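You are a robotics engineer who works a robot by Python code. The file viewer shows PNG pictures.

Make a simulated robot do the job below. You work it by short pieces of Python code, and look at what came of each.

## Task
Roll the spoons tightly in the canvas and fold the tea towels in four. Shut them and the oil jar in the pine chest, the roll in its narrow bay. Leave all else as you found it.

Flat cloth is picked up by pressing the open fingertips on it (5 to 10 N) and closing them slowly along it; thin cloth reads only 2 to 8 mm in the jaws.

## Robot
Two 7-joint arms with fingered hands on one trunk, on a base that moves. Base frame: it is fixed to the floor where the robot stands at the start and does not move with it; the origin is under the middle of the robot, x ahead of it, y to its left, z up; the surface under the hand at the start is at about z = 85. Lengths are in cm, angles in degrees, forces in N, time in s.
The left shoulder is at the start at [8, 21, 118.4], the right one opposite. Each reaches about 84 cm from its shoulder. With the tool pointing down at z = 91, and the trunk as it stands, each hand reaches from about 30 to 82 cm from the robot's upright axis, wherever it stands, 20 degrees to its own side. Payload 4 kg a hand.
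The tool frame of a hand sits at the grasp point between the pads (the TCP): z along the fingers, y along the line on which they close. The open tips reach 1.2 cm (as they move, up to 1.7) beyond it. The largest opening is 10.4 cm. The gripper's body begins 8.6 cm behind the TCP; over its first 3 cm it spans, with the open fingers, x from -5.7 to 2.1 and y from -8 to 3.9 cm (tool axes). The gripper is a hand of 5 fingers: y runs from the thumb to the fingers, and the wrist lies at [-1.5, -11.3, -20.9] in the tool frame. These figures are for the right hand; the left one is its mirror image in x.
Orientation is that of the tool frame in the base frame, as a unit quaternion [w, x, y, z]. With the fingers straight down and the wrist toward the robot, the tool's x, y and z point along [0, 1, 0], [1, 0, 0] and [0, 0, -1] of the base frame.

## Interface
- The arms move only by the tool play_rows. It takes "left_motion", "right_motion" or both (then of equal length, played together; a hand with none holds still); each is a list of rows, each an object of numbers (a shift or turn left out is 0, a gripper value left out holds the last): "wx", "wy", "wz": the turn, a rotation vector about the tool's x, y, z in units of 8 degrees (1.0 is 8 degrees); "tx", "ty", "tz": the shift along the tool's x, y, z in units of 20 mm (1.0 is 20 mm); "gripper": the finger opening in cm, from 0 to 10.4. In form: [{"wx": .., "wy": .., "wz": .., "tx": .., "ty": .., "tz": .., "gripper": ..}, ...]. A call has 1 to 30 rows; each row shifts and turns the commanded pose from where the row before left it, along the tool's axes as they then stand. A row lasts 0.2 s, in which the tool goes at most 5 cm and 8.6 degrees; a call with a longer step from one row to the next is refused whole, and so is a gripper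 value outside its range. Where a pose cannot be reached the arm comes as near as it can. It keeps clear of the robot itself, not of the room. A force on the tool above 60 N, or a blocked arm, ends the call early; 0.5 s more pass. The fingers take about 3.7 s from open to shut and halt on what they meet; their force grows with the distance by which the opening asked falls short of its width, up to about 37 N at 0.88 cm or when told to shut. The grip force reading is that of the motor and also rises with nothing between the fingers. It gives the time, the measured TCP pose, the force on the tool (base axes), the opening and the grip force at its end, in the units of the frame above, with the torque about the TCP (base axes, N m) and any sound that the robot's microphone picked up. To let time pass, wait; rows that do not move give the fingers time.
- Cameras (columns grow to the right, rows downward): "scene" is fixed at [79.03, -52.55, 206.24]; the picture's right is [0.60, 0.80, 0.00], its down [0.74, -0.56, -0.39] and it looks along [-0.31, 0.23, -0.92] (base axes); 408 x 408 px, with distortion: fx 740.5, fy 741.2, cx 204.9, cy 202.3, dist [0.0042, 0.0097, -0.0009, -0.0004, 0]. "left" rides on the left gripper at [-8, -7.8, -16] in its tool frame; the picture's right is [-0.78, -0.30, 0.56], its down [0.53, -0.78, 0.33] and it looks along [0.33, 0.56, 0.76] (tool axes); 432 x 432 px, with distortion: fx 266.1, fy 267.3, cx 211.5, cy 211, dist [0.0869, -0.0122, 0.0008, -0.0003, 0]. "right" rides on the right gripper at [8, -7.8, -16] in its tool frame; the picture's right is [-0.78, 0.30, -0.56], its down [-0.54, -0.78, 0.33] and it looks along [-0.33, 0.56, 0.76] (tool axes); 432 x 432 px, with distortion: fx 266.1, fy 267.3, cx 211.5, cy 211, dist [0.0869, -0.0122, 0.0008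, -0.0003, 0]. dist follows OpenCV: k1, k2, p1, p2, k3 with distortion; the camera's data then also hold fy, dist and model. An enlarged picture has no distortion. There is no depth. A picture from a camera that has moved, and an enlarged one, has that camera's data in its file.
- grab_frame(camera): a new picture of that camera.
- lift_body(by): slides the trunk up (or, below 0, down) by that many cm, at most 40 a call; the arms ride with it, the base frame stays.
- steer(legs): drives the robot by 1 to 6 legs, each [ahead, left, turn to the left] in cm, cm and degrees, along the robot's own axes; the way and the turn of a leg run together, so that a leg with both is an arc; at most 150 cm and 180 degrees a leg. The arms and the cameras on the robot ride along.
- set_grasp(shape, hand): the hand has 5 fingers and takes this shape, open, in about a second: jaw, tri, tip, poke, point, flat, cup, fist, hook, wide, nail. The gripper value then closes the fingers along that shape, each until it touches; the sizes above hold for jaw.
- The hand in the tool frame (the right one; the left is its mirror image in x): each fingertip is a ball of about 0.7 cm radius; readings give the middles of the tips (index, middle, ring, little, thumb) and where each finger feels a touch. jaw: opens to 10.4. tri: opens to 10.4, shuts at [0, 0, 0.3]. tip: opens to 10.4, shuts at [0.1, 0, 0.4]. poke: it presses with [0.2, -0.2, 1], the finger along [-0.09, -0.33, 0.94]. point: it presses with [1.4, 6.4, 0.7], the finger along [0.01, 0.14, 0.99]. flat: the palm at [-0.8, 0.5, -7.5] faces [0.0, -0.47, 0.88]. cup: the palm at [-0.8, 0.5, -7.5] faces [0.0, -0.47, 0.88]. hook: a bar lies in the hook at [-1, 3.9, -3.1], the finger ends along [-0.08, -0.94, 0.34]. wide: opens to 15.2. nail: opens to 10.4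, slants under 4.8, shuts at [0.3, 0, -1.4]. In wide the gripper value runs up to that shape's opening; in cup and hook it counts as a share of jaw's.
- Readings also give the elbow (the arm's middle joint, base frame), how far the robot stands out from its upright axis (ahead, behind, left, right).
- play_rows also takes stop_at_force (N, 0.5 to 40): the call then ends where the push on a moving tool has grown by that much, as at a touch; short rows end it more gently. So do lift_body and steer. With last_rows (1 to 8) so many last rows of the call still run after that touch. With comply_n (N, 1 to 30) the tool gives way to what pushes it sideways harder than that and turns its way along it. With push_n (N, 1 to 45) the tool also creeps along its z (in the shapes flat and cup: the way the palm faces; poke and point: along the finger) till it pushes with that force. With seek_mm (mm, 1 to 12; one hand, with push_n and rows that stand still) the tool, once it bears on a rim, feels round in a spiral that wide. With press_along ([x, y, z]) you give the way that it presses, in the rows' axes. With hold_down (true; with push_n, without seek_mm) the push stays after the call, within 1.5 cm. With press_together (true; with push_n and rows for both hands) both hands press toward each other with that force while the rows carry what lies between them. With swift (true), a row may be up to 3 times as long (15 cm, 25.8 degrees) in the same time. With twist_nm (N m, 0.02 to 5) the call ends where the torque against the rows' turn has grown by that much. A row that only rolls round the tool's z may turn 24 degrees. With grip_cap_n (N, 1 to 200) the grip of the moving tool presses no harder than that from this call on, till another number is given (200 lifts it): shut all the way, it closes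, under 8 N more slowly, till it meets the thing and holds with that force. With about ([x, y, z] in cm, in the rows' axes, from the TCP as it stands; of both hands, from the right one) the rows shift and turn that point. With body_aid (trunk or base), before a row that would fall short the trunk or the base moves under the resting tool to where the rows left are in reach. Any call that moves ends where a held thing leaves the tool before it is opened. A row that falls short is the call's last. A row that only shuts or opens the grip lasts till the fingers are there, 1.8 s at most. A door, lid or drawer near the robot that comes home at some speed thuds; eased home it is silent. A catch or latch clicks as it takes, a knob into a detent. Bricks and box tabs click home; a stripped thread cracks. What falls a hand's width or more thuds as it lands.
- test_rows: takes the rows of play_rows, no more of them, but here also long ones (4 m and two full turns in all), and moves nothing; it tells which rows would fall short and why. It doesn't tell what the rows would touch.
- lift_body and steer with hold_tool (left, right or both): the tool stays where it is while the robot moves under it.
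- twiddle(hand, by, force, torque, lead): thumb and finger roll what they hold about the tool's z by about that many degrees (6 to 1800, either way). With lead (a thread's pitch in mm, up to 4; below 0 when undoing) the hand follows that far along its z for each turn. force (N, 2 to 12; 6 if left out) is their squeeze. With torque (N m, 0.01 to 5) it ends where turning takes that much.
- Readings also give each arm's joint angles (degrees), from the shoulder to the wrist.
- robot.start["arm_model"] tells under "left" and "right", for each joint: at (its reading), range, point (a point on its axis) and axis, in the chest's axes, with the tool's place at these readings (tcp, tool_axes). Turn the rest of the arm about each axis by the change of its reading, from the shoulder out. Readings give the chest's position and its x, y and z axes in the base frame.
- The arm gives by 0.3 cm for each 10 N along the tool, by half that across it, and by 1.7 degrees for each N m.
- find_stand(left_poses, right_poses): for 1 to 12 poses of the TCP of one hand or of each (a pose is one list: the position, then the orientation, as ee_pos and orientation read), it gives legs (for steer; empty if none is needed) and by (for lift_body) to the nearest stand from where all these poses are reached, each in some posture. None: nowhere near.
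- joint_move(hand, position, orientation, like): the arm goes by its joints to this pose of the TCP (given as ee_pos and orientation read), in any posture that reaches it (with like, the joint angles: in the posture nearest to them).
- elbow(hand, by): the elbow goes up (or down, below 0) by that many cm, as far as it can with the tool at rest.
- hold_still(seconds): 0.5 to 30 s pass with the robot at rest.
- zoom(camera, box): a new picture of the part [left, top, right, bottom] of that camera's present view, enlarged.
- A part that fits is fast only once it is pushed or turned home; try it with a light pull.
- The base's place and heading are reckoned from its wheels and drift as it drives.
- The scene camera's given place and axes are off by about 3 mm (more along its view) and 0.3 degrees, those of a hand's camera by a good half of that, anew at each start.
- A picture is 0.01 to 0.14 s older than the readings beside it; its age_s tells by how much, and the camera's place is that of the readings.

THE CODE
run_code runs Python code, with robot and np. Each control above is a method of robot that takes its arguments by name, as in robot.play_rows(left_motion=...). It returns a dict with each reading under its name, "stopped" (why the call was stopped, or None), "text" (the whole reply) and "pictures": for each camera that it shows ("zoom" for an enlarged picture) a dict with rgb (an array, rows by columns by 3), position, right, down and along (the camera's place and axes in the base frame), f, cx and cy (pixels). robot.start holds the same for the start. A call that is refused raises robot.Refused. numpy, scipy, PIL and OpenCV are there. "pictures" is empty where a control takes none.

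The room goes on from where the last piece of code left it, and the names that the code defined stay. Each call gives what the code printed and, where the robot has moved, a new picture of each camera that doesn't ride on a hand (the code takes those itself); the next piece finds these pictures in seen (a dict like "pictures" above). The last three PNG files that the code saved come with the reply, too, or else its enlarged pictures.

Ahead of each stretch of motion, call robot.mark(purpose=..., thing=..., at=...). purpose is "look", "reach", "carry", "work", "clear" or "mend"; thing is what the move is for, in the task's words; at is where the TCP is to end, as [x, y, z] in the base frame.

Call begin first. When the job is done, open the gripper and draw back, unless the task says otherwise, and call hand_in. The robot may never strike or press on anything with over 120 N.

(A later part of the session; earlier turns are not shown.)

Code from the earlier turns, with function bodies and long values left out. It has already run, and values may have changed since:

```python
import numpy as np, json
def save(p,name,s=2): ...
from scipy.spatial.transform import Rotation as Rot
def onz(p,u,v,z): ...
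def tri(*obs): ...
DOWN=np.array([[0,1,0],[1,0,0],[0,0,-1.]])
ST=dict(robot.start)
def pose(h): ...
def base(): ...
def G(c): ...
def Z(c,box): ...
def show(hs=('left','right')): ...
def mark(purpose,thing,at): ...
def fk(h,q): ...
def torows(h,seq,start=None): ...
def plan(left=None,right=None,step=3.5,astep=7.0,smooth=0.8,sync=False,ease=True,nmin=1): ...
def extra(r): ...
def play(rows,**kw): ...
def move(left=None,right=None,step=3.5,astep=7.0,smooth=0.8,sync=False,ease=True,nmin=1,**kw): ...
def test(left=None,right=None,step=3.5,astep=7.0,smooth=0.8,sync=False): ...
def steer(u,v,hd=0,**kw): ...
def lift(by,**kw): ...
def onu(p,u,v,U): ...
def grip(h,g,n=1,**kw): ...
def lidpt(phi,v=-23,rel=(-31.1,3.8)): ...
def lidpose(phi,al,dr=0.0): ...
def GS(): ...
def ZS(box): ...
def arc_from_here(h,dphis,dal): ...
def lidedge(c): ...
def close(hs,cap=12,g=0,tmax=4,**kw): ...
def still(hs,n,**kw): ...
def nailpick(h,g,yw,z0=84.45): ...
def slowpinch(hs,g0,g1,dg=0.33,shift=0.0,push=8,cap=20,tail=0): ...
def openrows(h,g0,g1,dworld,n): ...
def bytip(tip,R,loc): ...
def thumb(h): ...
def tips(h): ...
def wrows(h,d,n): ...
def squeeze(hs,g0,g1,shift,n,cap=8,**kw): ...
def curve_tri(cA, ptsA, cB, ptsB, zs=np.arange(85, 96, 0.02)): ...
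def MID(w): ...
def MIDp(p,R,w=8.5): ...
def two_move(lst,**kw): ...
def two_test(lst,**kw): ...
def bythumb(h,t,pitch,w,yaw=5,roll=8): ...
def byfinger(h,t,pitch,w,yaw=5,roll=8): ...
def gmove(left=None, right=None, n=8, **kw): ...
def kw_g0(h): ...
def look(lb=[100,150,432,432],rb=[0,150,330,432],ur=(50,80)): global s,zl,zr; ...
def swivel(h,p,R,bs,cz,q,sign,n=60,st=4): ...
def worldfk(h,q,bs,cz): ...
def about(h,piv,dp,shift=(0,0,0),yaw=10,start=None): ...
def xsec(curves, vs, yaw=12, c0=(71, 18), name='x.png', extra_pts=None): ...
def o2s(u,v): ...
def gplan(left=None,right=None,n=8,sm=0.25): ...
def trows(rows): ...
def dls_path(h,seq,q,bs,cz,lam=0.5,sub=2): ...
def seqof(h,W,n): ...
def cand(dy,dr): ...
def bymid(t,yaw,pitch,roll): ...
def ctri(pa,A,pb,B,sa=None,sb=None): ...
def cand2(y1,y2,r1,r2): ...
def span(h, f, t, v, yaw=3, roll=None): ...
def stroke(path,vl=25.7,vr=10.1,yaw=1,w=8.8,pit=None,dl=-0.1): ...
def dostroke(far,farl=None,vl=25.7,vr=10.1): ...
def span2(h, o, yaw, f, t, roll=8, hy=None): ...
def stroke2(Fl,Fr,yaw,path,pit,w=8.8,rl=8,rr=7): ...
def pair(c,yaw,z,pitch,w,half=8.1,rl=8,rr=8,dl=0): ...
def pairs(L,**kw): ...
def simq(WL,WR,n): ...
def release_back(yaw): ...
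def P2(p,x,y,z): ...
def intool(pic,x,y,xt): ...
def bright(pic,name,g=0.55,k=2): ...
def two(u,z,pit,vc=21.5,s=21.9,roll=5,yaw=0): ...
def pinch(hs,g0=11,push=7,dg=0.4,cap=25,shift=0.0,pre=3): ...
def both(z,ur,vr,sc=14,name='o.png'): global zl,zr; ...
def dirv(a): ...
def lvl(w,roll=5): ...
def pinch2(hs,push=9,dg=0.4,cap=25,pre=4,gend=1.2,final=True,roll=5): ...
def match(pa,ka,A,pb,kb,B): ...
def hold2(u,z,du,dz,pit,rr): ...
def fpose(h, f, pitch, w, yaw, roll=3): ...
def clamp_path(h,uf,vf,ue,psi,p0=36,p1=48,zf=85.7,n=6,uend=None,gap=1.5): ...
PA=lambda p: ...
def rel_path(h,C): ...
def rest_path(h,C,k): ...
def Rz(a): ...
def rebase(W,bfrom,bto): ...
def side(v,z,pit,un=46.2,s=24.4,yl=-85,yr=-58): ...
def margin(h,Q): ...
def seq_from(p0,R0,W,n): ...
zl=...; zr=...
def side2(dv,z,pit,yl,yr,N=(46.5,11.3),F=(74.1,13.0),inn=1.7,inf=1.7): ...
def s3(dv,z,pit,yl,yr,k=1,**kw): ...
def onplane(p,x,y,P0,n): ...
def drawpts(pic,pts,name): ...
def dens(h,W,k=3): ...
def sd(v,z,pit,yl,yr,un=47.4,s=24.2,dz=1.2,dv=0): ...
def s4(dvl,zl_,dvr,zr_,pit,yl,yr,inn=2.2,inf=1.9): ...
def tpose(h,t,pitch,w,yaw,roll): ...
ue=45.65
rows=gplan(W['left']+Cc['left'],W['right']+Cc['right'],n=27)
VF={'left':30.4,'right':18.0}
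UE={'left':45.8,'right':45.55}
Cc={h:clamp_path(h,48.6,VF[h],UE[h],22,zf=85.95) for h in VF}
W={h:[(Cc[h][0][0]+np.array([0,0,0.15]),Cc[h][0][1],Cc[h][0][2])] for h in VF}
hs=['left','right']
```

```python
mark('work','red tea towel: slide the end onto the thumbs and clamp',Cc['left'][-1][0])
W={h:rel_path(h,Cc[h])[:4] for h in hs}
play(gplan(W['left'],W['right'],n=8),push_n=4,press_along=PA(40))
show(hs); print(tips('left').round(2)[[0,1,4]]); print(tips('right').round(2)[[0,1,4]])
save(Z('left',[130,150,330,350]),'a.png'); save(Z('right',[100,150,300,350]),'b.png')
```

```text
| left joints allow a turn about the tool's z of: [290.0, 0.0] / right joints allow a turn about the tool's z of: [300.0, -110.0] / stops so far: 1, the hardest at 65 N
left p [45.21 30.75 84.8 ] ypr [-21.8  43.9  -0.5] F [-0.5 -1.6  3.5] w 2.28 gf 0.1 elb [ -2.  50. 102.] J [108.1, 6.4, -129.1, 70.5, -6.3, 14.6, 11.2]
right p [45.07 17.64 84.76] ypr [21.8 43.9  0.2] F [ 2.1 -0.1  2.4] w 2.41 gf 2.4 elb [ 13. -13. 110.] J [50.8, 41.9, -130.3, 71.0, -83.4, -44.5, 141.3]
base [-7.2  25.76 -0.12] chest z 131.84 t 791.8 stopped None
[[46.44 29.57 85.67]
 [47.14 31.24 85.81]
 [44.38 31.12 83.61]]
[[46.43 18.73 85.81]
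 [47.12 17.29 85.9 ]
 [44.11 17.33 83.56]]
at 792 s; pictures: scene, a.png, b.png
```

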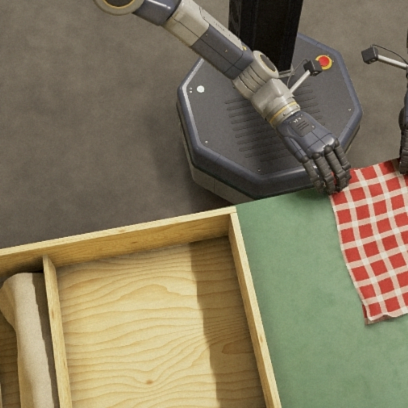

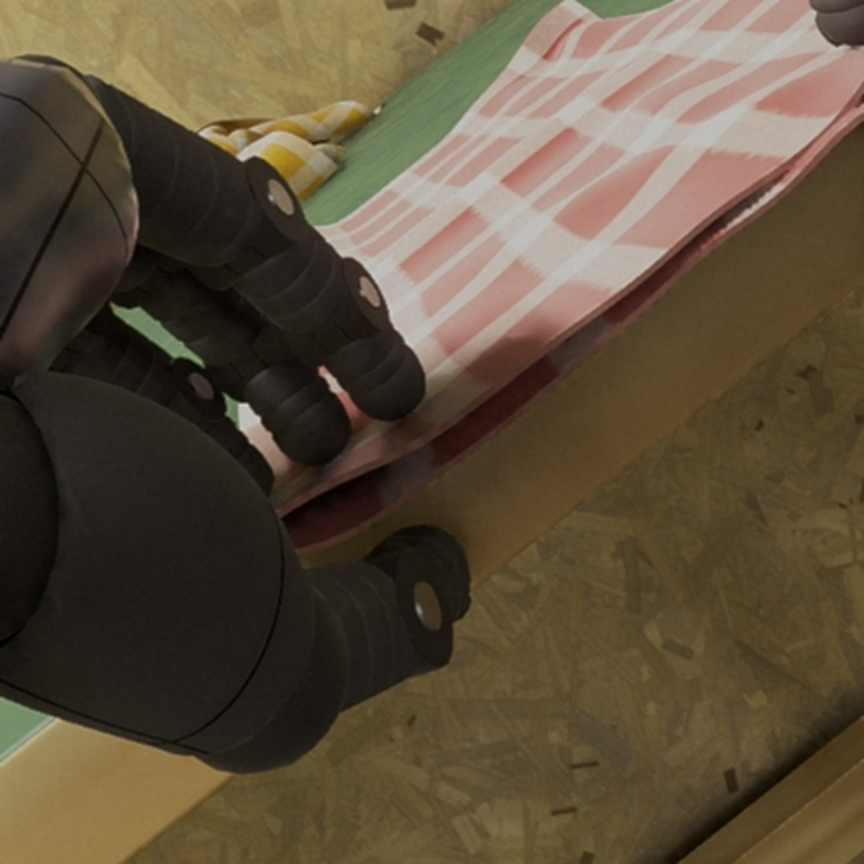

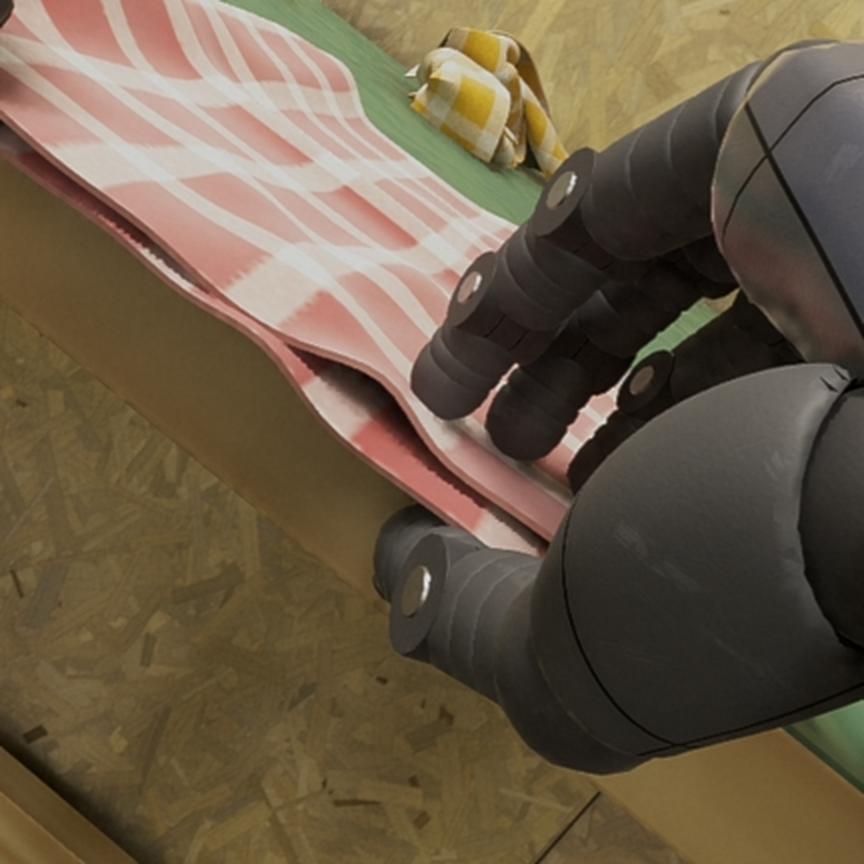

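```python
W={h:rest_path(h,Cc[h],4) for h in hs}
rows=gplan(W['left'],W['right'],n=4)
print(trows(rows))
play(rows,push_n=3,press_along=PA(46))
show(hs); print(tips('left').round(2)[[0,1,4]]); print(tips('right').round(2)[[0,1,4]])
close(hs,15,0,0)
show(hs)
save(Z('left',[130,150,330,350]),'a.png'); save(Z('right',[100,150,300,350]),'b.png')
```

```text
True
  | left joints allow a turn about the tool's z of: [290.0, 0.0] / right joints allow a turn about the tool's z of: [310.0, -120.0] / stops so far: 1, the hardest at 65 N
left p [44.92 30.53 85.29] ypr [-21.8  48.3  -0.4] F [-0.4 -0.3  5.2] w 1.06 gf 14.7 elb [ -2.  51. 102.] J [107.9, 6.9, -130.5, 68.3, 1.0, 21.6, 4.6]
right p [44.72 17.84 85.3 ] ypr [21.9 48.3  0.3] F [3.4 0.5 5.6] w 1.13 gf 14.6 elb [ 13. -13. 110.] J [50.3, 40.9, -131.9, 68.9, -88.3, -49.9, 145.8]
base [-7.19 25.76 -0.12] chest z 131.84 t 793.4 stopped None
[[45.75 29.53 86.  ]
 [46.31 31.21 85.9 ]
 [44.73 30.53 85.08]]
[[45.63 18.82 85.99]
 [46.12 17.25 86.08]
 [44.47 17.81 84.97]]
  | left joints allow a turn about the tool's z of: [290.0, 0.0] / right joints allow a turn about the tool's z of: [310.0, -120.0] / stops so far: 1, the hardest at 65 N
left p [44.91 30.53 85.38] ypr [-21.8  48.4  -0.5] F [-0.3 -0.7  5.6] w 0.71 gf 14.7 elb [ -2.  51. 102.] J [108.0, 7.0, -130.6, 68.3, 1.1, 21.6, 4.6]
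right p [44.71 17.83 85.32] ypr [22.  48.5  0.1] F [3.4 0.2 5.9] w 0.82 gf 14.6 elb [ 13. -13. 110.] J [50.3, 40.9, -131.9, 68.9, -88.3, -49.9, 145.8]
base [-7.19 25.76 -0.12] chest z 131.84 t 794.1 stopped None
at 794 s; pictures: scene, a.png, b.png
```

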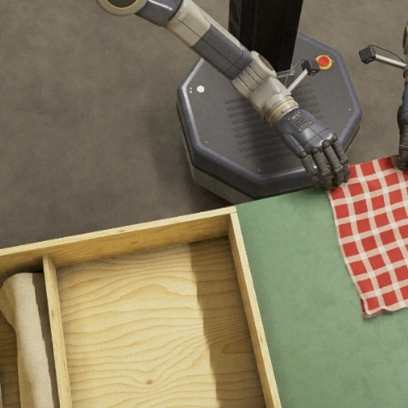

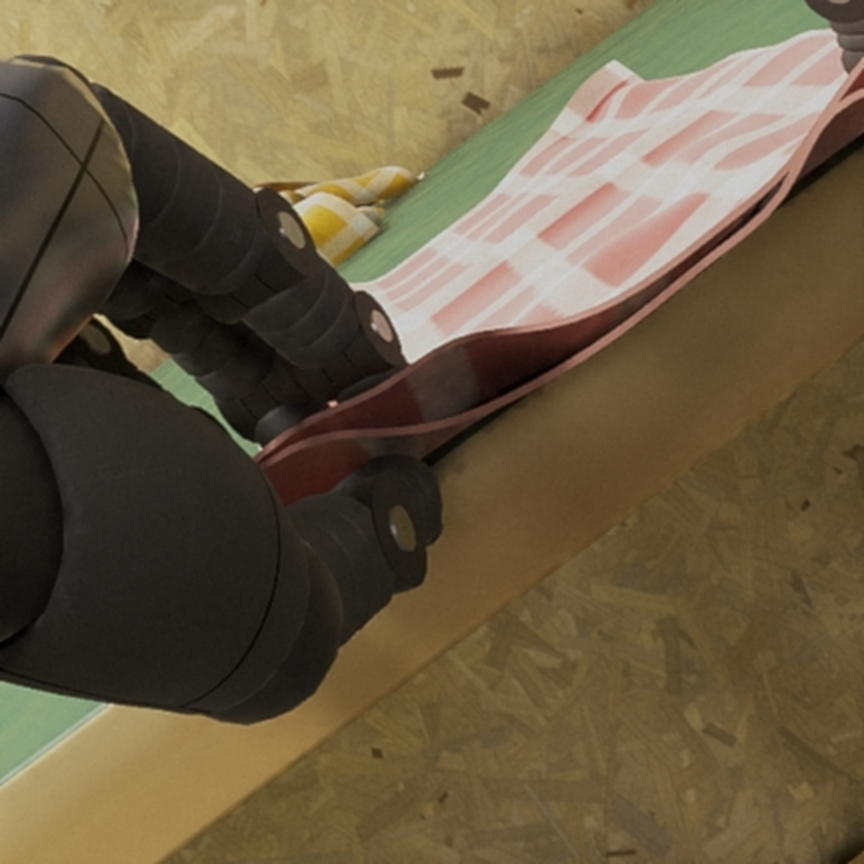

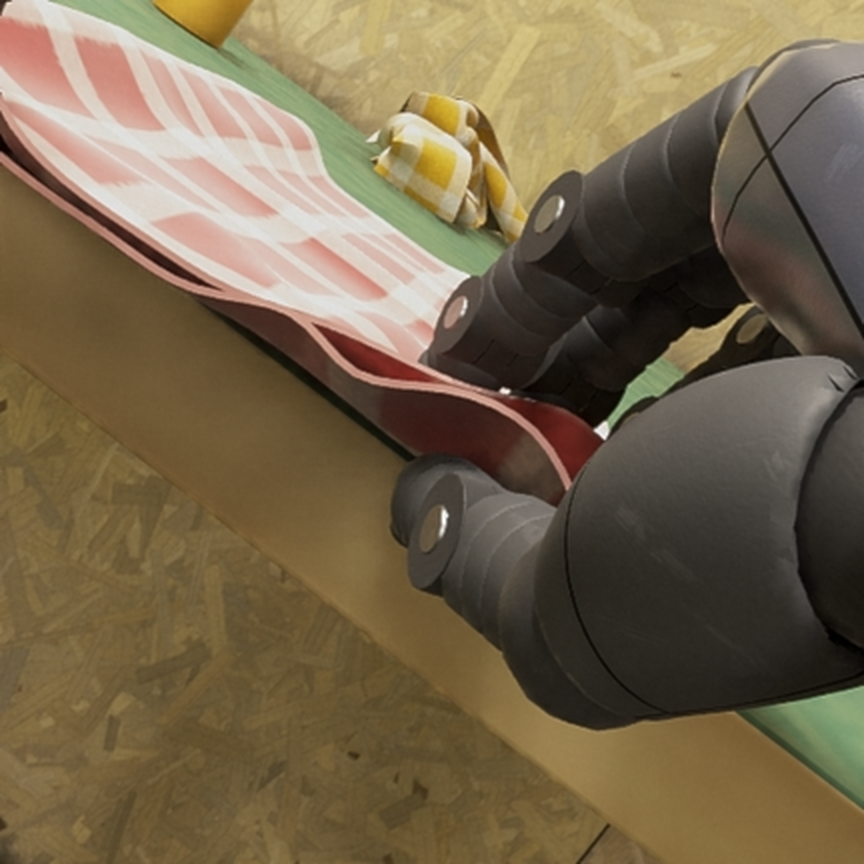

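```python
def oriT(h,pitch,roll=10,tw=15,yaw=0):
    sg=-1 if h=='left' else 1
    return Rz(yaw)@Rot.from_euler('y',-pitch,degrees=True).as_matrix()@Rot.from_euler('x',sg*roll,degrees=True).as_matrix()@Rz(sg*tw)@DOWN
def pair(u,z,pit,vc,s=12.7,yaw=0,roll=10,tw=15,dzr=0,dur=0):
    d=Rz(yaw)@np.array([0,s/2,0]); c=np.array([u,vc,z],float)
    return (c+d,oriT('left',pit,roll,tw,yaw)),(c-d+np.array([dur,0,dzr]),oriT('right',pit,roll,tw,yaw))
for h in hs:
    R=pose(h)[1]; print(h,Rot.from_matrix(R@DOWN.T).as_euler('YXZ',degrees=True).round(1), Rot.from_matrix(oriT(h,48)@DOWN.T).as_euler('YXZ',degrees=True).round(1))
LIFT=[pair(44.6,88.5,46,24.2,roll=15,tw=15),pair(49,100,30,24.2,roll=12),pair(56,114,12,24.2)]
uh=70; vc=-20.5
CH=[pair(78.5,114,10,vc),pair(74,111,10,vc),pair(67,107,10,vc),pair(60,102,8,vc),pair(uh-16,98,5,vc),pair(uh-13,97.2,0,vc),pair(uh-9.5,95.6,-8,vc),pair(uh-6,92,-15,vc),pair(uh-3.5,88.5,-15,vc),pair(uh-3,87.5,0,vc)]
for i,h in enumerate(hs):
    W=[p[i] for p in LIFT]; Q=dls_path(h,seqof(h,W,12),ST[h+'_joint angles'],base(),131.8); print(h,Q[3::4].round(0))
    for bu in (4,10,16):
        bs=(bu,vc,0); p0=rebase([W[-1]],base(),bs)[0]
        Q2=dls_path(h,seq_from(p0[0],p0[1],[p[i] for p in CH],30),Q[-1],bs,131.8); print(bu,round(margin(h,Q2)),Q2.min(0).round(0),Q2.max(0).round(0))
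rows=plan([p[0] for p in LIFT],[p[1] for p in LIFT],step=3,sync=True); print(trows(rows))
```

```text
left [-46.2 -16.6 -14.9] [-48. -10. -15.]
right [-46.3  16.4  15. ] [-48.  10.  15.]
left [[ 116.    8. -141.   77.   12.   15.   -7.]
 [ 121.  -11. -130.   98.   11.  -38.  -18.]
 [ 141.  -55. -137.   84.  -13.  -79.  -23.]]
4 -50 [ 121.  -71. -139.   42.  -16.  -78.  -29.] [ 157.  -20. -124.  103.    2.  -52.  -14.]
10 -43 [ 108.  -63. -138.   63.  -14.  -83.  -26.] [ 150.   -3. -121.  114.    5.  -57.    1.]
16 -36 [ 101.  -56. -137.   79.  -13.  -85.  -24.] [ 143.   17. -116.  125.    7.  -59.   24.]
right [[  55.   43. -132.   77.  -83.  -47.  138.]
 [  48.   66. -115.   99.  -19.  -39.   97.]
 [  28.  115. -122.   86.   71.  -21.   70.]]
4 -21 [  -2.   77. -168.   42.   24.  -38.   14.] [  34.  113. -115.  103.  115.    7.  101.]
10 -1 [  10.   77. -148.   63.   15.  -48.   35.] [  38.  114. -120.  115.  106.   -8.  105.]
16 2 [  15.   75. -145.   79.    7.  -58.   68.] [  40.  116. -117.  125.   76.  -12.  109.]
TEST left hand would fall short: row 7, 8, 9, 10, 11, 12 (row 7: joint 5 at its end (1 is at the shoulder); short by 2.0 cm and 3.0 degrees; another posture of the arm reaches the last pose; with body_aid the robot looks for a place from which the rows are in reach)
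left fingertips at the last pose, as now bent (base frame): [[64.1, 4.0, 113.7], [65.1, 5.5, 113.5], [65.8, 7.0, 113.6], [66.7, 8.4, 114.6], [63.2, 5.3, 113.6]]
right fingertips at the last pose, as now bent (base frame): [[60.0, -5.6, 113.6], [59.7, -7.2, 113.5], [58.9, -8.9, 113.5], [58.5, -10.5, 114.6], [58.2, -5.8, 113.5]]
False
at 794 s; pictures: scene
```

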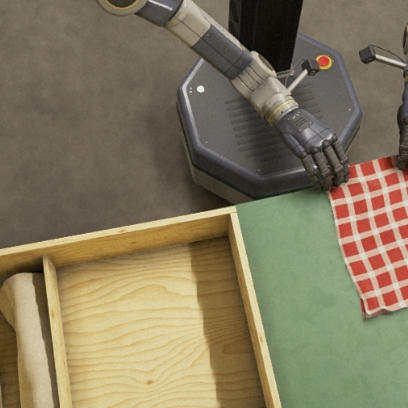

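```python
cands={
 'A':[pair(44.6,88.5,42,24.2,roll=14),pair(45,98,30,24.2,roll=12),pair(47,106,18,24.2),pair(50,114,12,24.2)],
 'B':[pair(44.6,88.5,36,24.2,roll=13),pair(46,93,22,24.2,roll=11),pair(50,103,12,24.2),pair(54,114,10,24.2)],
 'C':[pair(44.6,88.5,46,24.2,roll=15),pair(47,100,44,24.2,roll=14),pair(52,114,40,24.2,roll=13)],
 'D':[pair(44.6,88.5,36,24.2,roll=13),pair(46,93,22,22,roll=11),pair(50,103,12,18),pair(54,114,10,12)],
}
for k,L in cands.items():
    rows=plan([p[0] for p in L],[p[1] for p in L],step=3,sync=True)
    t=robot.test_rows(**rows); print(k,len(rows['left_motion']),t['text'][:300].split('\n')[0]); 
print(t.keys())
```

```text
A 11 left hand would fall short: row 6, 7, 8, 9, 10, 11 (row 6: joint 5 at its end (1 is at the shoulder); short by 1.8 cm and 3.0 degrees; another posture of the arm reaches the last pose; with body_aid the robot looks for a place from which the rows are in reach)
B 13 left hand would fall short: row 5, 6, 7, 8, 9, 10, 11, 12, 13 (row 5: joint 5 at its end (1 is at the shoulder); short by 1.1 cm and 2.0 degrees; another posture of the arm reaches the last pose; with body_aid the robot looks for a place from which the rows are in reach)
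C 11 left hand would fall short: row 11 (row 11: joint 5 at its end (1 is at the shoulder); short by 1.5 cm and 1.0 degrees; another posture of the arm reaches the last pose; with body_aid the robot looks for a place from which the rows are in reach)
D 13 left hand would fall short: row 5, 6, 7, 8, 9, 10, 11, 12, 13 (row 5: joint 5 at its end (1 is at the shoulder); short by 2.5 cm and 3.0 degrees; another posture of the arm reaches the last pose; with body_aid the robot looks for a place from which the rows are in reach)
dict_keys(['stopped', 'text', 'left hand would fall short', 'left fingertips at the last pose, as now bent (base frame)', 'right fingertips at the last pose, as now bent (base frame)', 'pictures'])
at 794 s; pictures: scene
```

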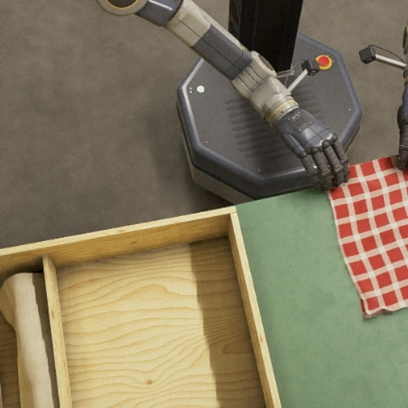

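```python
def selfmotion(h,p,R,q,bs,cz,sgn,n=60,st=2.0):
    Rb=Rz(bs[2]); o=np.array([bs[0],bs[1],cz]); pl=Rb.T@(p-o); Rl=Rb.T@R
    def f(q):
        a,b,_=fk(h,q); return np.r_[a-pl,20*Rot.from_matrix(b@Rl.T).as_rotvec()]
    q=np.array(q,float); out=[]; prev=None
    for k in range(n):
        for it in range(4):
            f0=f(q); J=np.array([(f(q+np.eye(7)[i]*0.01)-f0)/0.01 for i in range(7)]).T
            q=q-J.T@np.linalg.solve(J@J.T+np.eye(6)*1e-5,f0)
        out.append(np.r_[q,Rb@fk(h,q)[2][3]+o])
        nv=np.linalg.svd(J)[2][-1]
        if prev is None: nv=nv*np.sign(nv[0])*sgn
        elif nv@prev<0: nv=-nv
        prev=nv; q=q+nv*st
    return np.array(out)
np.set_printoptions(linewidth=160,suppress=True)
p,R=pose('left')
print(selfmotion('left',p,R,ST['left_joint angles'],base(),131.8,-1,n=70,st=3)[::5].round(0))
print(selfmotion('left',p,R,ST['left_joint angles'],base(),131.8,1,n=50,st=3)[::5].round(0))
```

```text
[[ 107.    6. -129.   68.   -0.   21.    5.   -2.   50.  102.]
 [  98.    7. -123.   68.    7.   21.    0.   -2.   51.  102.]
 [  89.    9. -118.   68.   16.   22.   -6.   -1.   53.  102.]
 [  82.   12. -115.   68.   27.   23.  -13.   -0.   54.  103.]
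 [  76.   15. -114.   68.   38.   25.  -20.    1.   56.  103.]
 [  71.   18. -115.   68.   50.   28.  -26.    2.   57.  104.]
 [  65.   22. -116.   68.   61.   31.  -32.    4.   59.  104.]
 [  59.   27. -119.   68.   72.   36.  -35.    7.   60.  106.]
 [  53.   32. -123.   68.   83.   42.  -37.   10.   61.  107.]
 [  47.   38. -127.   68.   93.   48.  -38.   13.   62.  109.]
 [  40.   43. -132.   68.  102.   55.  -37.   16.   62.  111.]
 [  33.   48. -137.   68.  111.   61.  -34.   19.   61.  113.]
 [  27.   52. -143.   68.  120.   68.  -31.   22.   59.  115.]
 [  20.   56. -149.   68.  129.   73.  -27.   25.   56.  116.]]
[[ 107.    6. -129.   68.   -0.   21.    5.   -2.   50.  102.]
 [ 118.    5. -138.   68.   -6.   21.    9.   -2.   50.  102.]
 [ 128.    4. -147.   68.  -10.   22.   12.   -3.   49.  102.]
 [ 139.    4. -156.   68.  -13.   22.   14.   -3.   49.  102.]
 [ 150.    3. -166.   68.  -16.   22.   16.   -3.   48.  102.]
 [ 161.    3. -176.   68.  -19.   22.   17.   -3.   48.  102.]
 [ 172.    3. -186.   68.  -21.   22.   19.   -3.   48.  102.]
 [ 183.    3. -196.   68.  -24.   23.   21.   -3.   47.  102.]
 [ 194.    4. -206.   68.  -26.   23.   22.   -3.   47.  102.]
 [ 205.    4. -215.   68.  -29.   23.   24.   -3.   46.  102.]]
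at 794 s; pictures: none, as the robot has not moved
```

```python
def liftc(tw,rl):
    L=[pair(44.6,88.5,42,24.2,roll=15),pair(46,94,30,24.2,roll=12),pair(49,103,18,24.2),pair(53,114,10,24.2)]
    l1=pair(44.6,88.5,42,24.2,roll=(16+rl)/2,tw=(15+tw)/2)[0]; l2=pair(46,94,30,24.2,roll=rl,tw=tw)[0]
    L[0]=(l1,L[0][1]); L[1]=(l2,L[1][1]); return L
ok=[]
for rl in (4,12,20):
    s=''
    for tw in (-5,0,5,10,15,20,25,30):
        L=liftc(tw,rl); rows=plan([p[0] for p in L],[p[1] for p in L],step=3,sync=True)
        t=robot.test_rows(left_motion=rows['left_motion'])['text']; g='every row is in reach' in t
        s+=' %d:%s'%(tw,'OK' if g else t[t.find('(')+1:t.find('(')+22].replace(' ',''))
        if g: ok.append((tw,rl))
    print(rl,s)
print(ok)
```

```text
4  -5:row7:joint5,7at 0:row6:joint1,5at 5:row6:joint1,5at 10:row6:joint5atits 15:row5:joint5atits 20:row5:joint5atits 25:row5:joint5atits 30:row5:joint5atits
12  -5:row6:joint1,5at 0:row6:joint5atits 5:row5:joint5atits 10:row5:joint5atits 15:row6:joint5atits 20:row6:joint5atits 25:OK 30:OK
20  -5:row7:joint5atits 0:row6:joint5atits 5:row6:joint5atits 10:row7:joint1atits 15:OK 20:OK 25:OK 30:OK
[(25, 12), (30, 12), (15, 20), (20, 20), (25, 20), (30, 20)]
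at 794 s; pictures: scene
```

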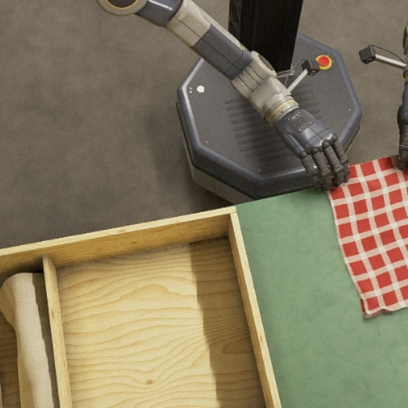

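```python
L=liftc(22,18); rows=plan([p[0] for p in L],[p[1] for p in L],step=3,sync=True)
mark('carry','red tea towel',L[-1][0][0])
if trows(rows):
    for k in rows: rows[k][0]['gripper']=0
    play(rows)
show(hs)
save(G('left'),'a.png'); save(G('right'),'b.png')
```

```text
| left joints allow a turn about the tool's z of: [130.0, -150.0] / right joints allow a turn about the tool's z of: [150.0, 0.0] / stops so far: 1, the hardest at 65 N
left p [ 53.03  30.38 113.68] ypr [-15.1  12.   -6.6] F [-1.6 -1.1  2. ] w 0.52 gf 14.7 elb [ 23.  58. 115.] J [23.4, 58.1, -53.7, 92.1, 33.5, -75.6, 30.8]
right p [ 53.05  17.92 113.68] ypr [15.1 12.2  7.1] F [ 0.5  0.1 -0.3] w 0.31 gf 14.7 elb [ 23. -14. 140.] J [35.4, 105.8, -106.1, 92.8, 64.2, -35.5, 65.3]
base [-7.2  25.76 -0.12] chest z 131.8 t 797.8 stopped None
at 798 s; pictures: scene, a.png, b.png
```

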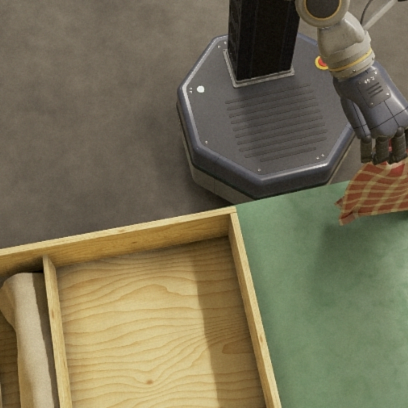

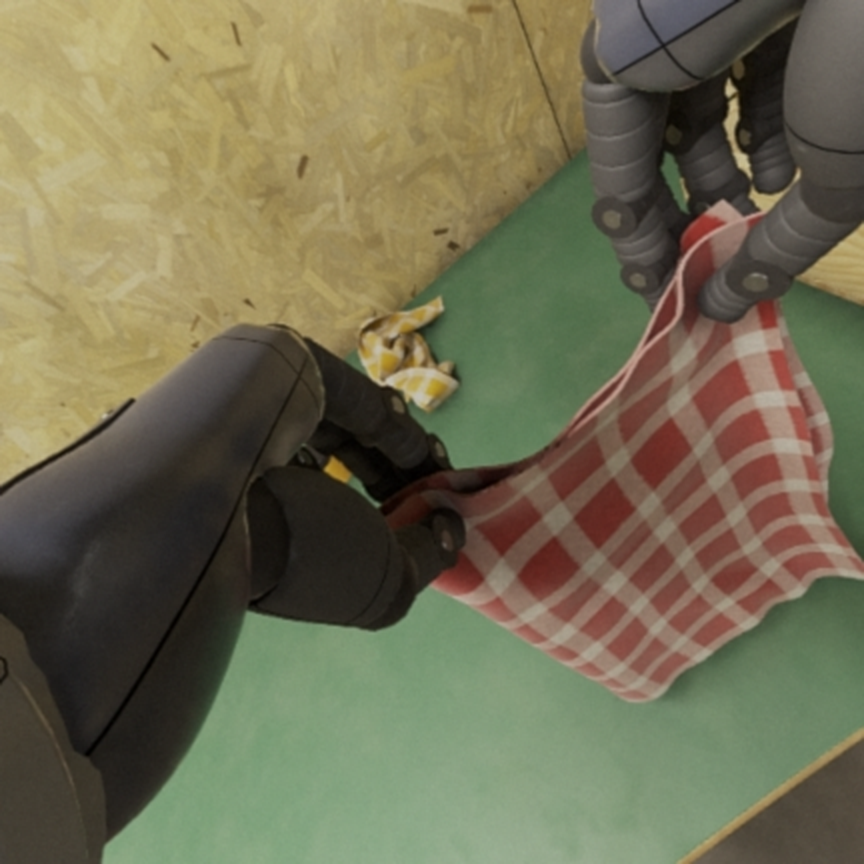

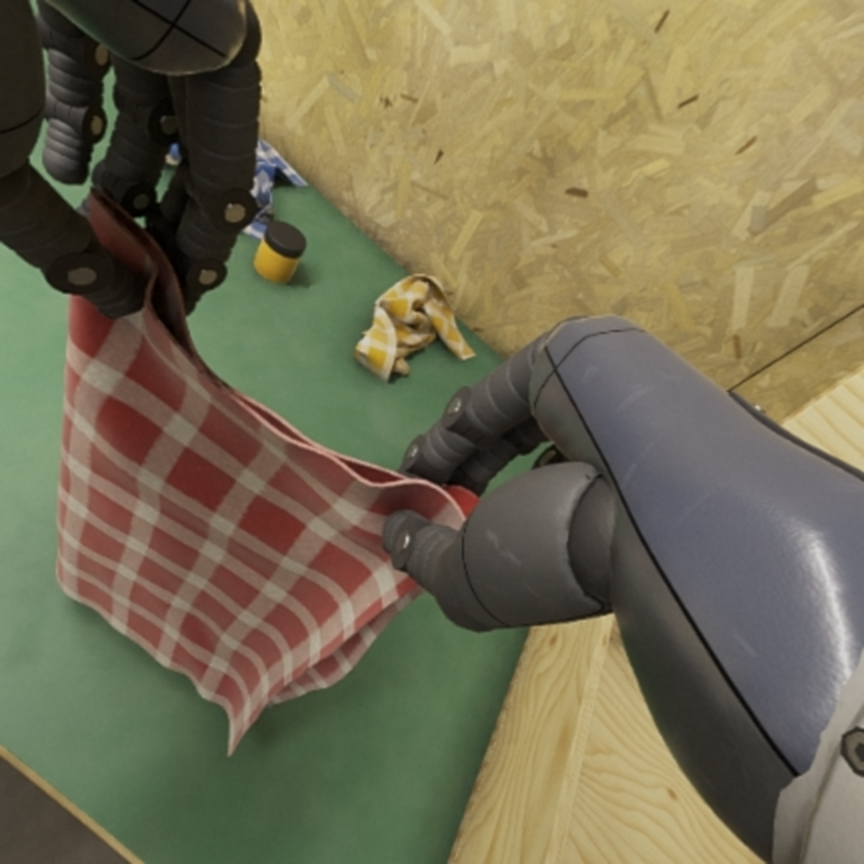

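```python
mark('carry','red tea towel',(76,-14.5,124.5))
lift(11)
steer(15.5,-18.8,-2)
show(hs)
ps=GS(); save(ps,'c.png')
zl=G('left'); zr=G('right'); save(zl,'a.png'); save(zr,'b.png')
```

```text
| stops so far: 1, the hardest at 65 N
  | stops so far: 1, the hardest at 65 N
left p [ 75.7  -17.03 124.68] ypr [-17.9  12.1  -6.6] F [-2.   0.4  2.6] w 0.52 gf 14.5 elb [ 47.  12. 126.] J [23.6, 58.1, -54.0, 92.1, 33.5, -75.4, 30.9]
right p [ 75.12 -29.45 124.58] ypr [12.3 12.   7.1] F [-0.6 -0.7 -0.1] w 0.31 gf 15.2 elb [ 44. -61. 147.] J [37.0, 97.6, -98.2, 92.7, 60.8, -42.8, 59.7]
base [ 15.16 -18.87  -2.92] chest z 142.94 t 805.1 stopped None
at 806 s; pictures: scene, c.png, a.png, b.png
```

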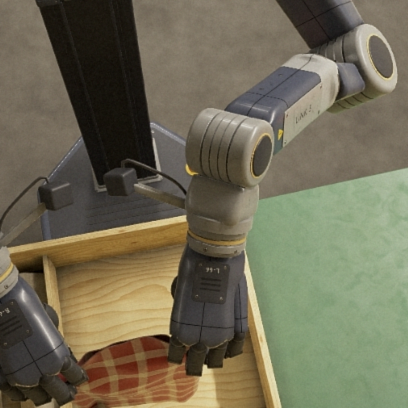

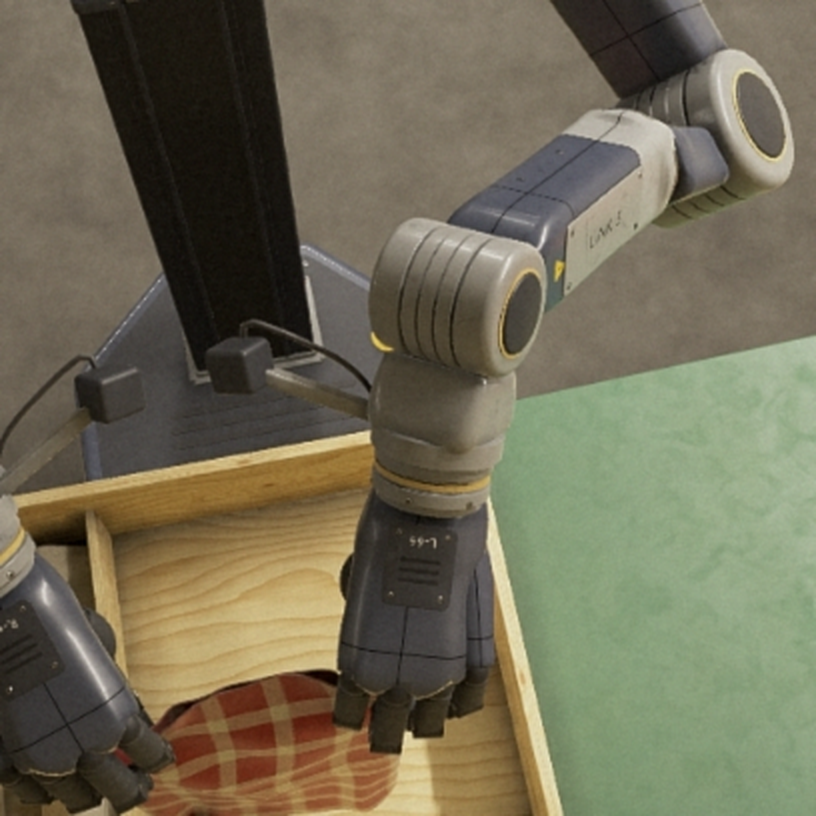

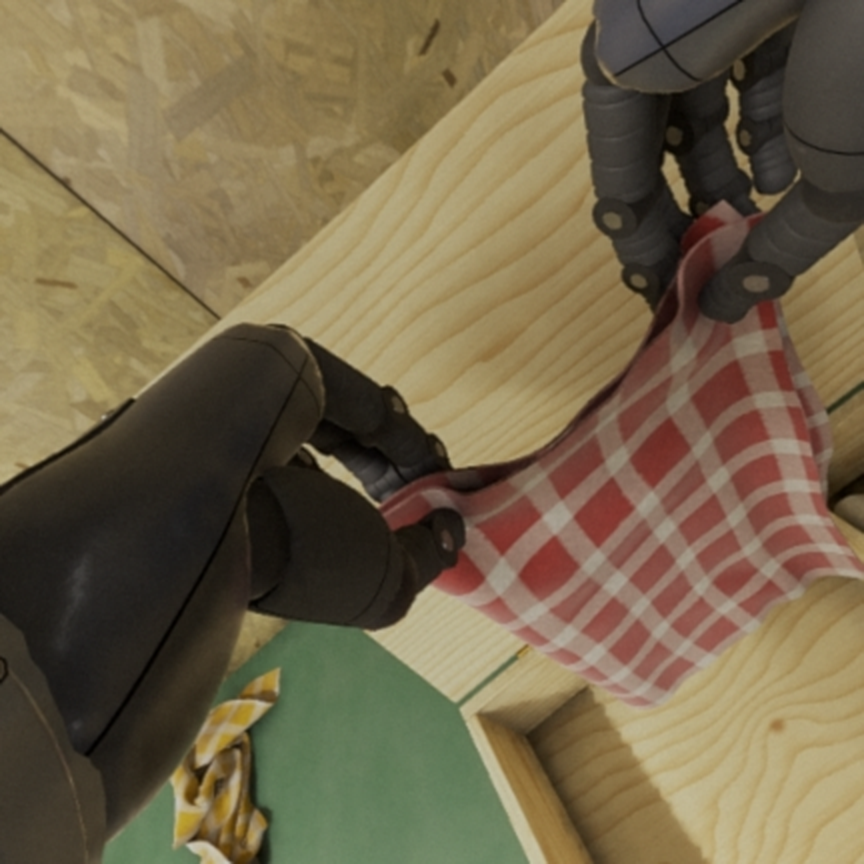

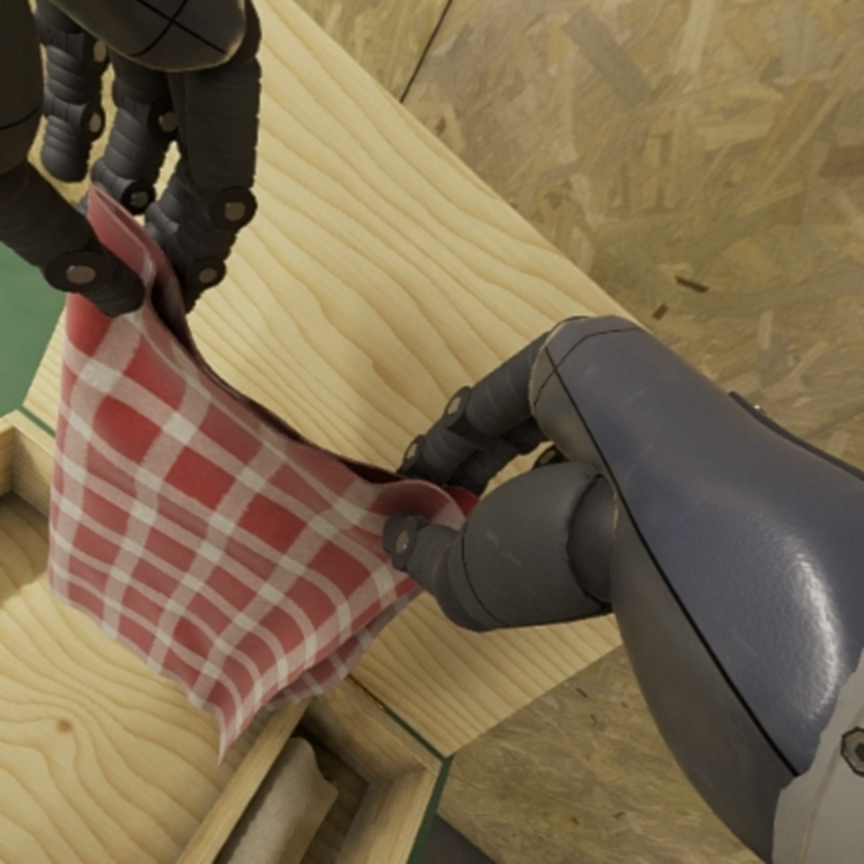

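```python
print('far-left inner top',onz(zl,476/2,713/2,96.2).round(1),' floor',onz(zl,533/2,742/2,86).round(1),onz(zr,10/2,490/2,86).round(1))
print('left wall inner top',onz(zl,575/2,850/2,96.2).round(1),' outer',onz(zl,460/2,708/2,96.2).round(1))
print('divider top',onz(zr,308/2,700/2,92.9).round(1),onz(zr,195/2,850/2,92.9).round(1))
print('scene: near-left inner top',onz(ps,461/2,428/2,96.2).round(1),onz(ps,532/2,816/2,96.2).round(1),'divider',onz(ps,101/2,520/2,92.9).round(1),onz(ps,121/2,650/2,92.9).round(1))
print('corner',tri((zl,863/2,577/2),(zr,221/2,763/2)),'fold bottom',tri((zl,645/2,706/2),(zr,52/2,590/2)))
a=Z('left',[260,230,432,402]); save(a,'a.png'); b=Z('right',[10,230,182,402]); save(b,'b.png')
```

```text
far-left inner top [82.5 -6.3 96.2]  floor [81.8 -6.5 86. ] [82.6 -5.6 86. ]
left wall inner top [72.3 -7.7 96.2]  outer [83.7 -5.3 96.2]
divider top [ 80.1 -36.3  92.9] [ 69.3 -34.6  92.9]
scene: near-left inner top [51.6 -3.  96.2] [82.  -5.4 96.2] divider [ 51.4 -32.7  92.9] [ 62.2 -32.8  92.9]
corner (array([ 72.43, -32.18,  98.31]), [0.03, 0.03]) fold bottom (array([ 74.72, -17.07,  98.36]), [0.01, 0.01])
at 806 s; pictures: a.png, b.png
```

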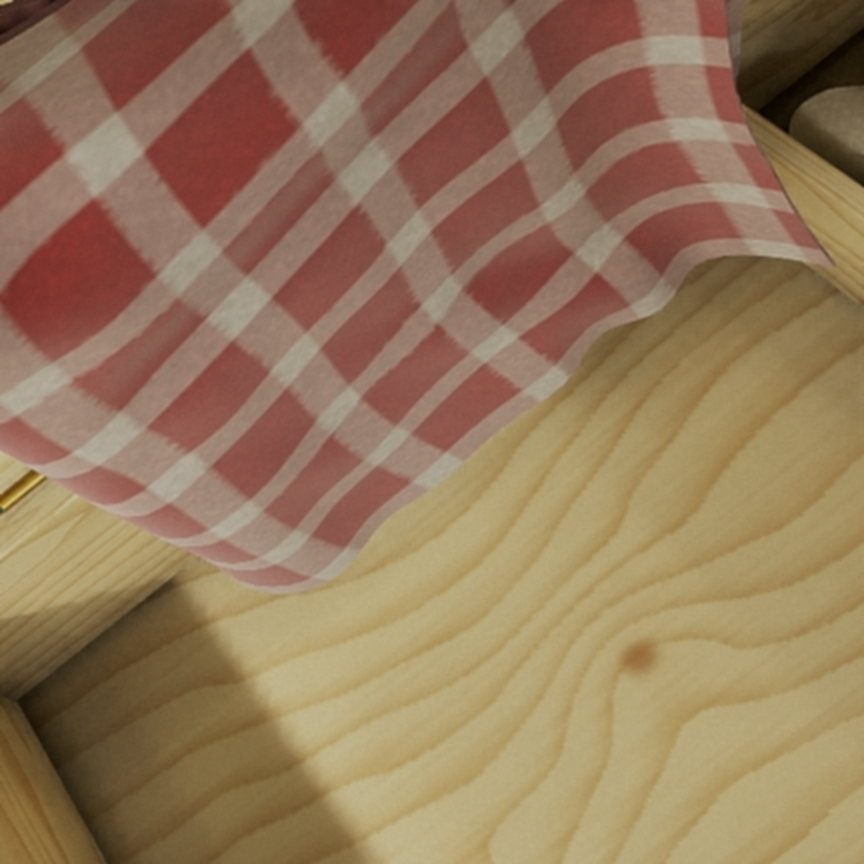

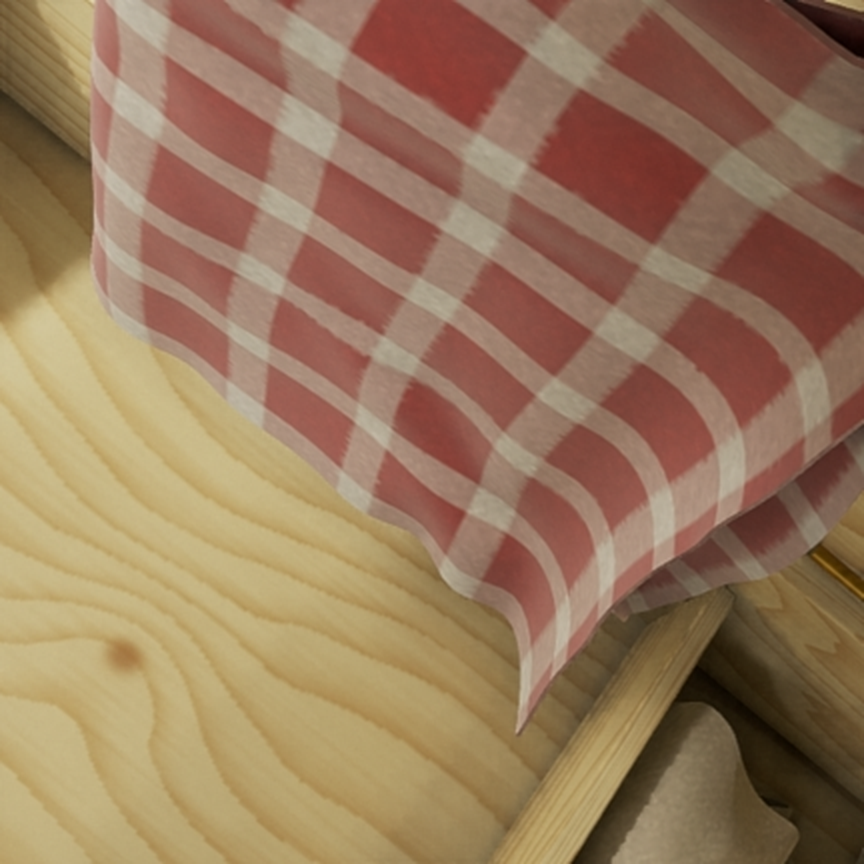

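```python
def cp(u,z,pit,vc0=-21.0,s=12.6,**kw): return pair(u,z,pit,vc0-0.078*(u-66),s=s,yaw=-4.5,**kw)
uh=70.5
D1=[cp(78.3,120,12),cp(78.3,114,12),cp(74.5,112,12),cp(68,108.5,10),cp(61,104,8),cp(53.7,98.3,5)]
D2=[cp(uh-13,97.2,0),cp(uh-9.5,95.6,-8),cp(uh-6,92,-15),cp(uh-3.5,88.5,-15),cp(uh-3,87.5,0)]
for cz in (143,137,132):
    for i,h in enumerate(hs):
        W=[p[i] for p in D1+D2]; p0,R0=pose(h)
        Q=dls_path(h,seq_from(p0+[0,0,cz-143],R0,W,33),ST[h+'_joint angles'],base(),cz); print(cz,h,round(margin(h,Q)),Q.min(0).round(0),Q.max(0).round(0))
```

```text
143 left -31 [  23.  -35. -112.   54.   -8.  -70.  -41.] [138.  57. -46. 107.  34. -41.  28.]
143 right 15 [  19.   49. -132.   56.  -10.  -51.   52.] [  55.   95. -100.  107.   69.  -20.   89.]
137 left 30 [ 23. -28. -84.  66.   5. -73. -29.] [ 69.  61. -52. 117.  38. -42.  28.]
137 right 19 [  24.   58. -128.   68.   -0.  -59.   56.] [ 50.  97. -98. 117.  66. -27.  91.]
132 left 16 [  21.    9. -120.   74.   10.  -76.   11.] [ 91.  68. -49. 124.  41. -51.  29.]
132 right 21 [  27.   67. -123.   76.    9.  -63.   54.] [ 46. 103. -94. 124.  69. -31.  94.]
at 806 s; pictures: none, as the robot has not moved
```

```python
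mark('carry','red tea towel: into the big bay',cp(53.7,98.3,5)[0][0])
Q0=cp(78.0,124.6,12)
play(plan([Q0[0]],[Q0[1]],step=2,sync=True))
lift(-10.5)
rows=plan([p[0] for p in D1[2:]],[p[1] for p in D1[2:]],step=2.0,sync=True)
if trows(rows): play(rows)
show(hs)
ps=GS(); save(ps,'c.png')
zl=G('left'); zr=G('right'); save(zl,'a.png'); save(zr,'b.png')
```

```text
| left joints allow a turn about the tool's z of: [110.0, -140.0] / right joints allow a turn about the tool's z of: [140.0, -20.0] / stops so far: 1, the hardest at 65 N
  | stops so far: 1, the hardest at 65 N
  | left joints allow a turn about the tool's z of: [240.0, -140.0] / right joints allow a turn about the tool's z of: [90.0, -270.0] / stops so far: 1, the hardest at 65 N
left p [ 54.17 -13.82  98.3 ] ypr [-19.1   7.2  -8.7] F [-1.1  0.6  4.2] w 0.52 gf 14.9 elb [ 23.  15. 106.] J [89.7, 25.2, -121.5, 124.3, 10.1, -65.7, 28.9]
right p [ 53.14 -26.29  98.24] ypr [10.6  7.3  8.4] F [-0.8 -1.   1. ] w 0.31 gf 14.6 elb [ 40. -63. 123.] J [45.4, 69.2, -123.2, 123.9, 7.4, -64.0, 94.2]
base [ 15.15 -18.86  -2.92] chest z 132.42 t 813.5 stopped None
at 814 s; pictures: scene, c.png, a.png, b.png
```

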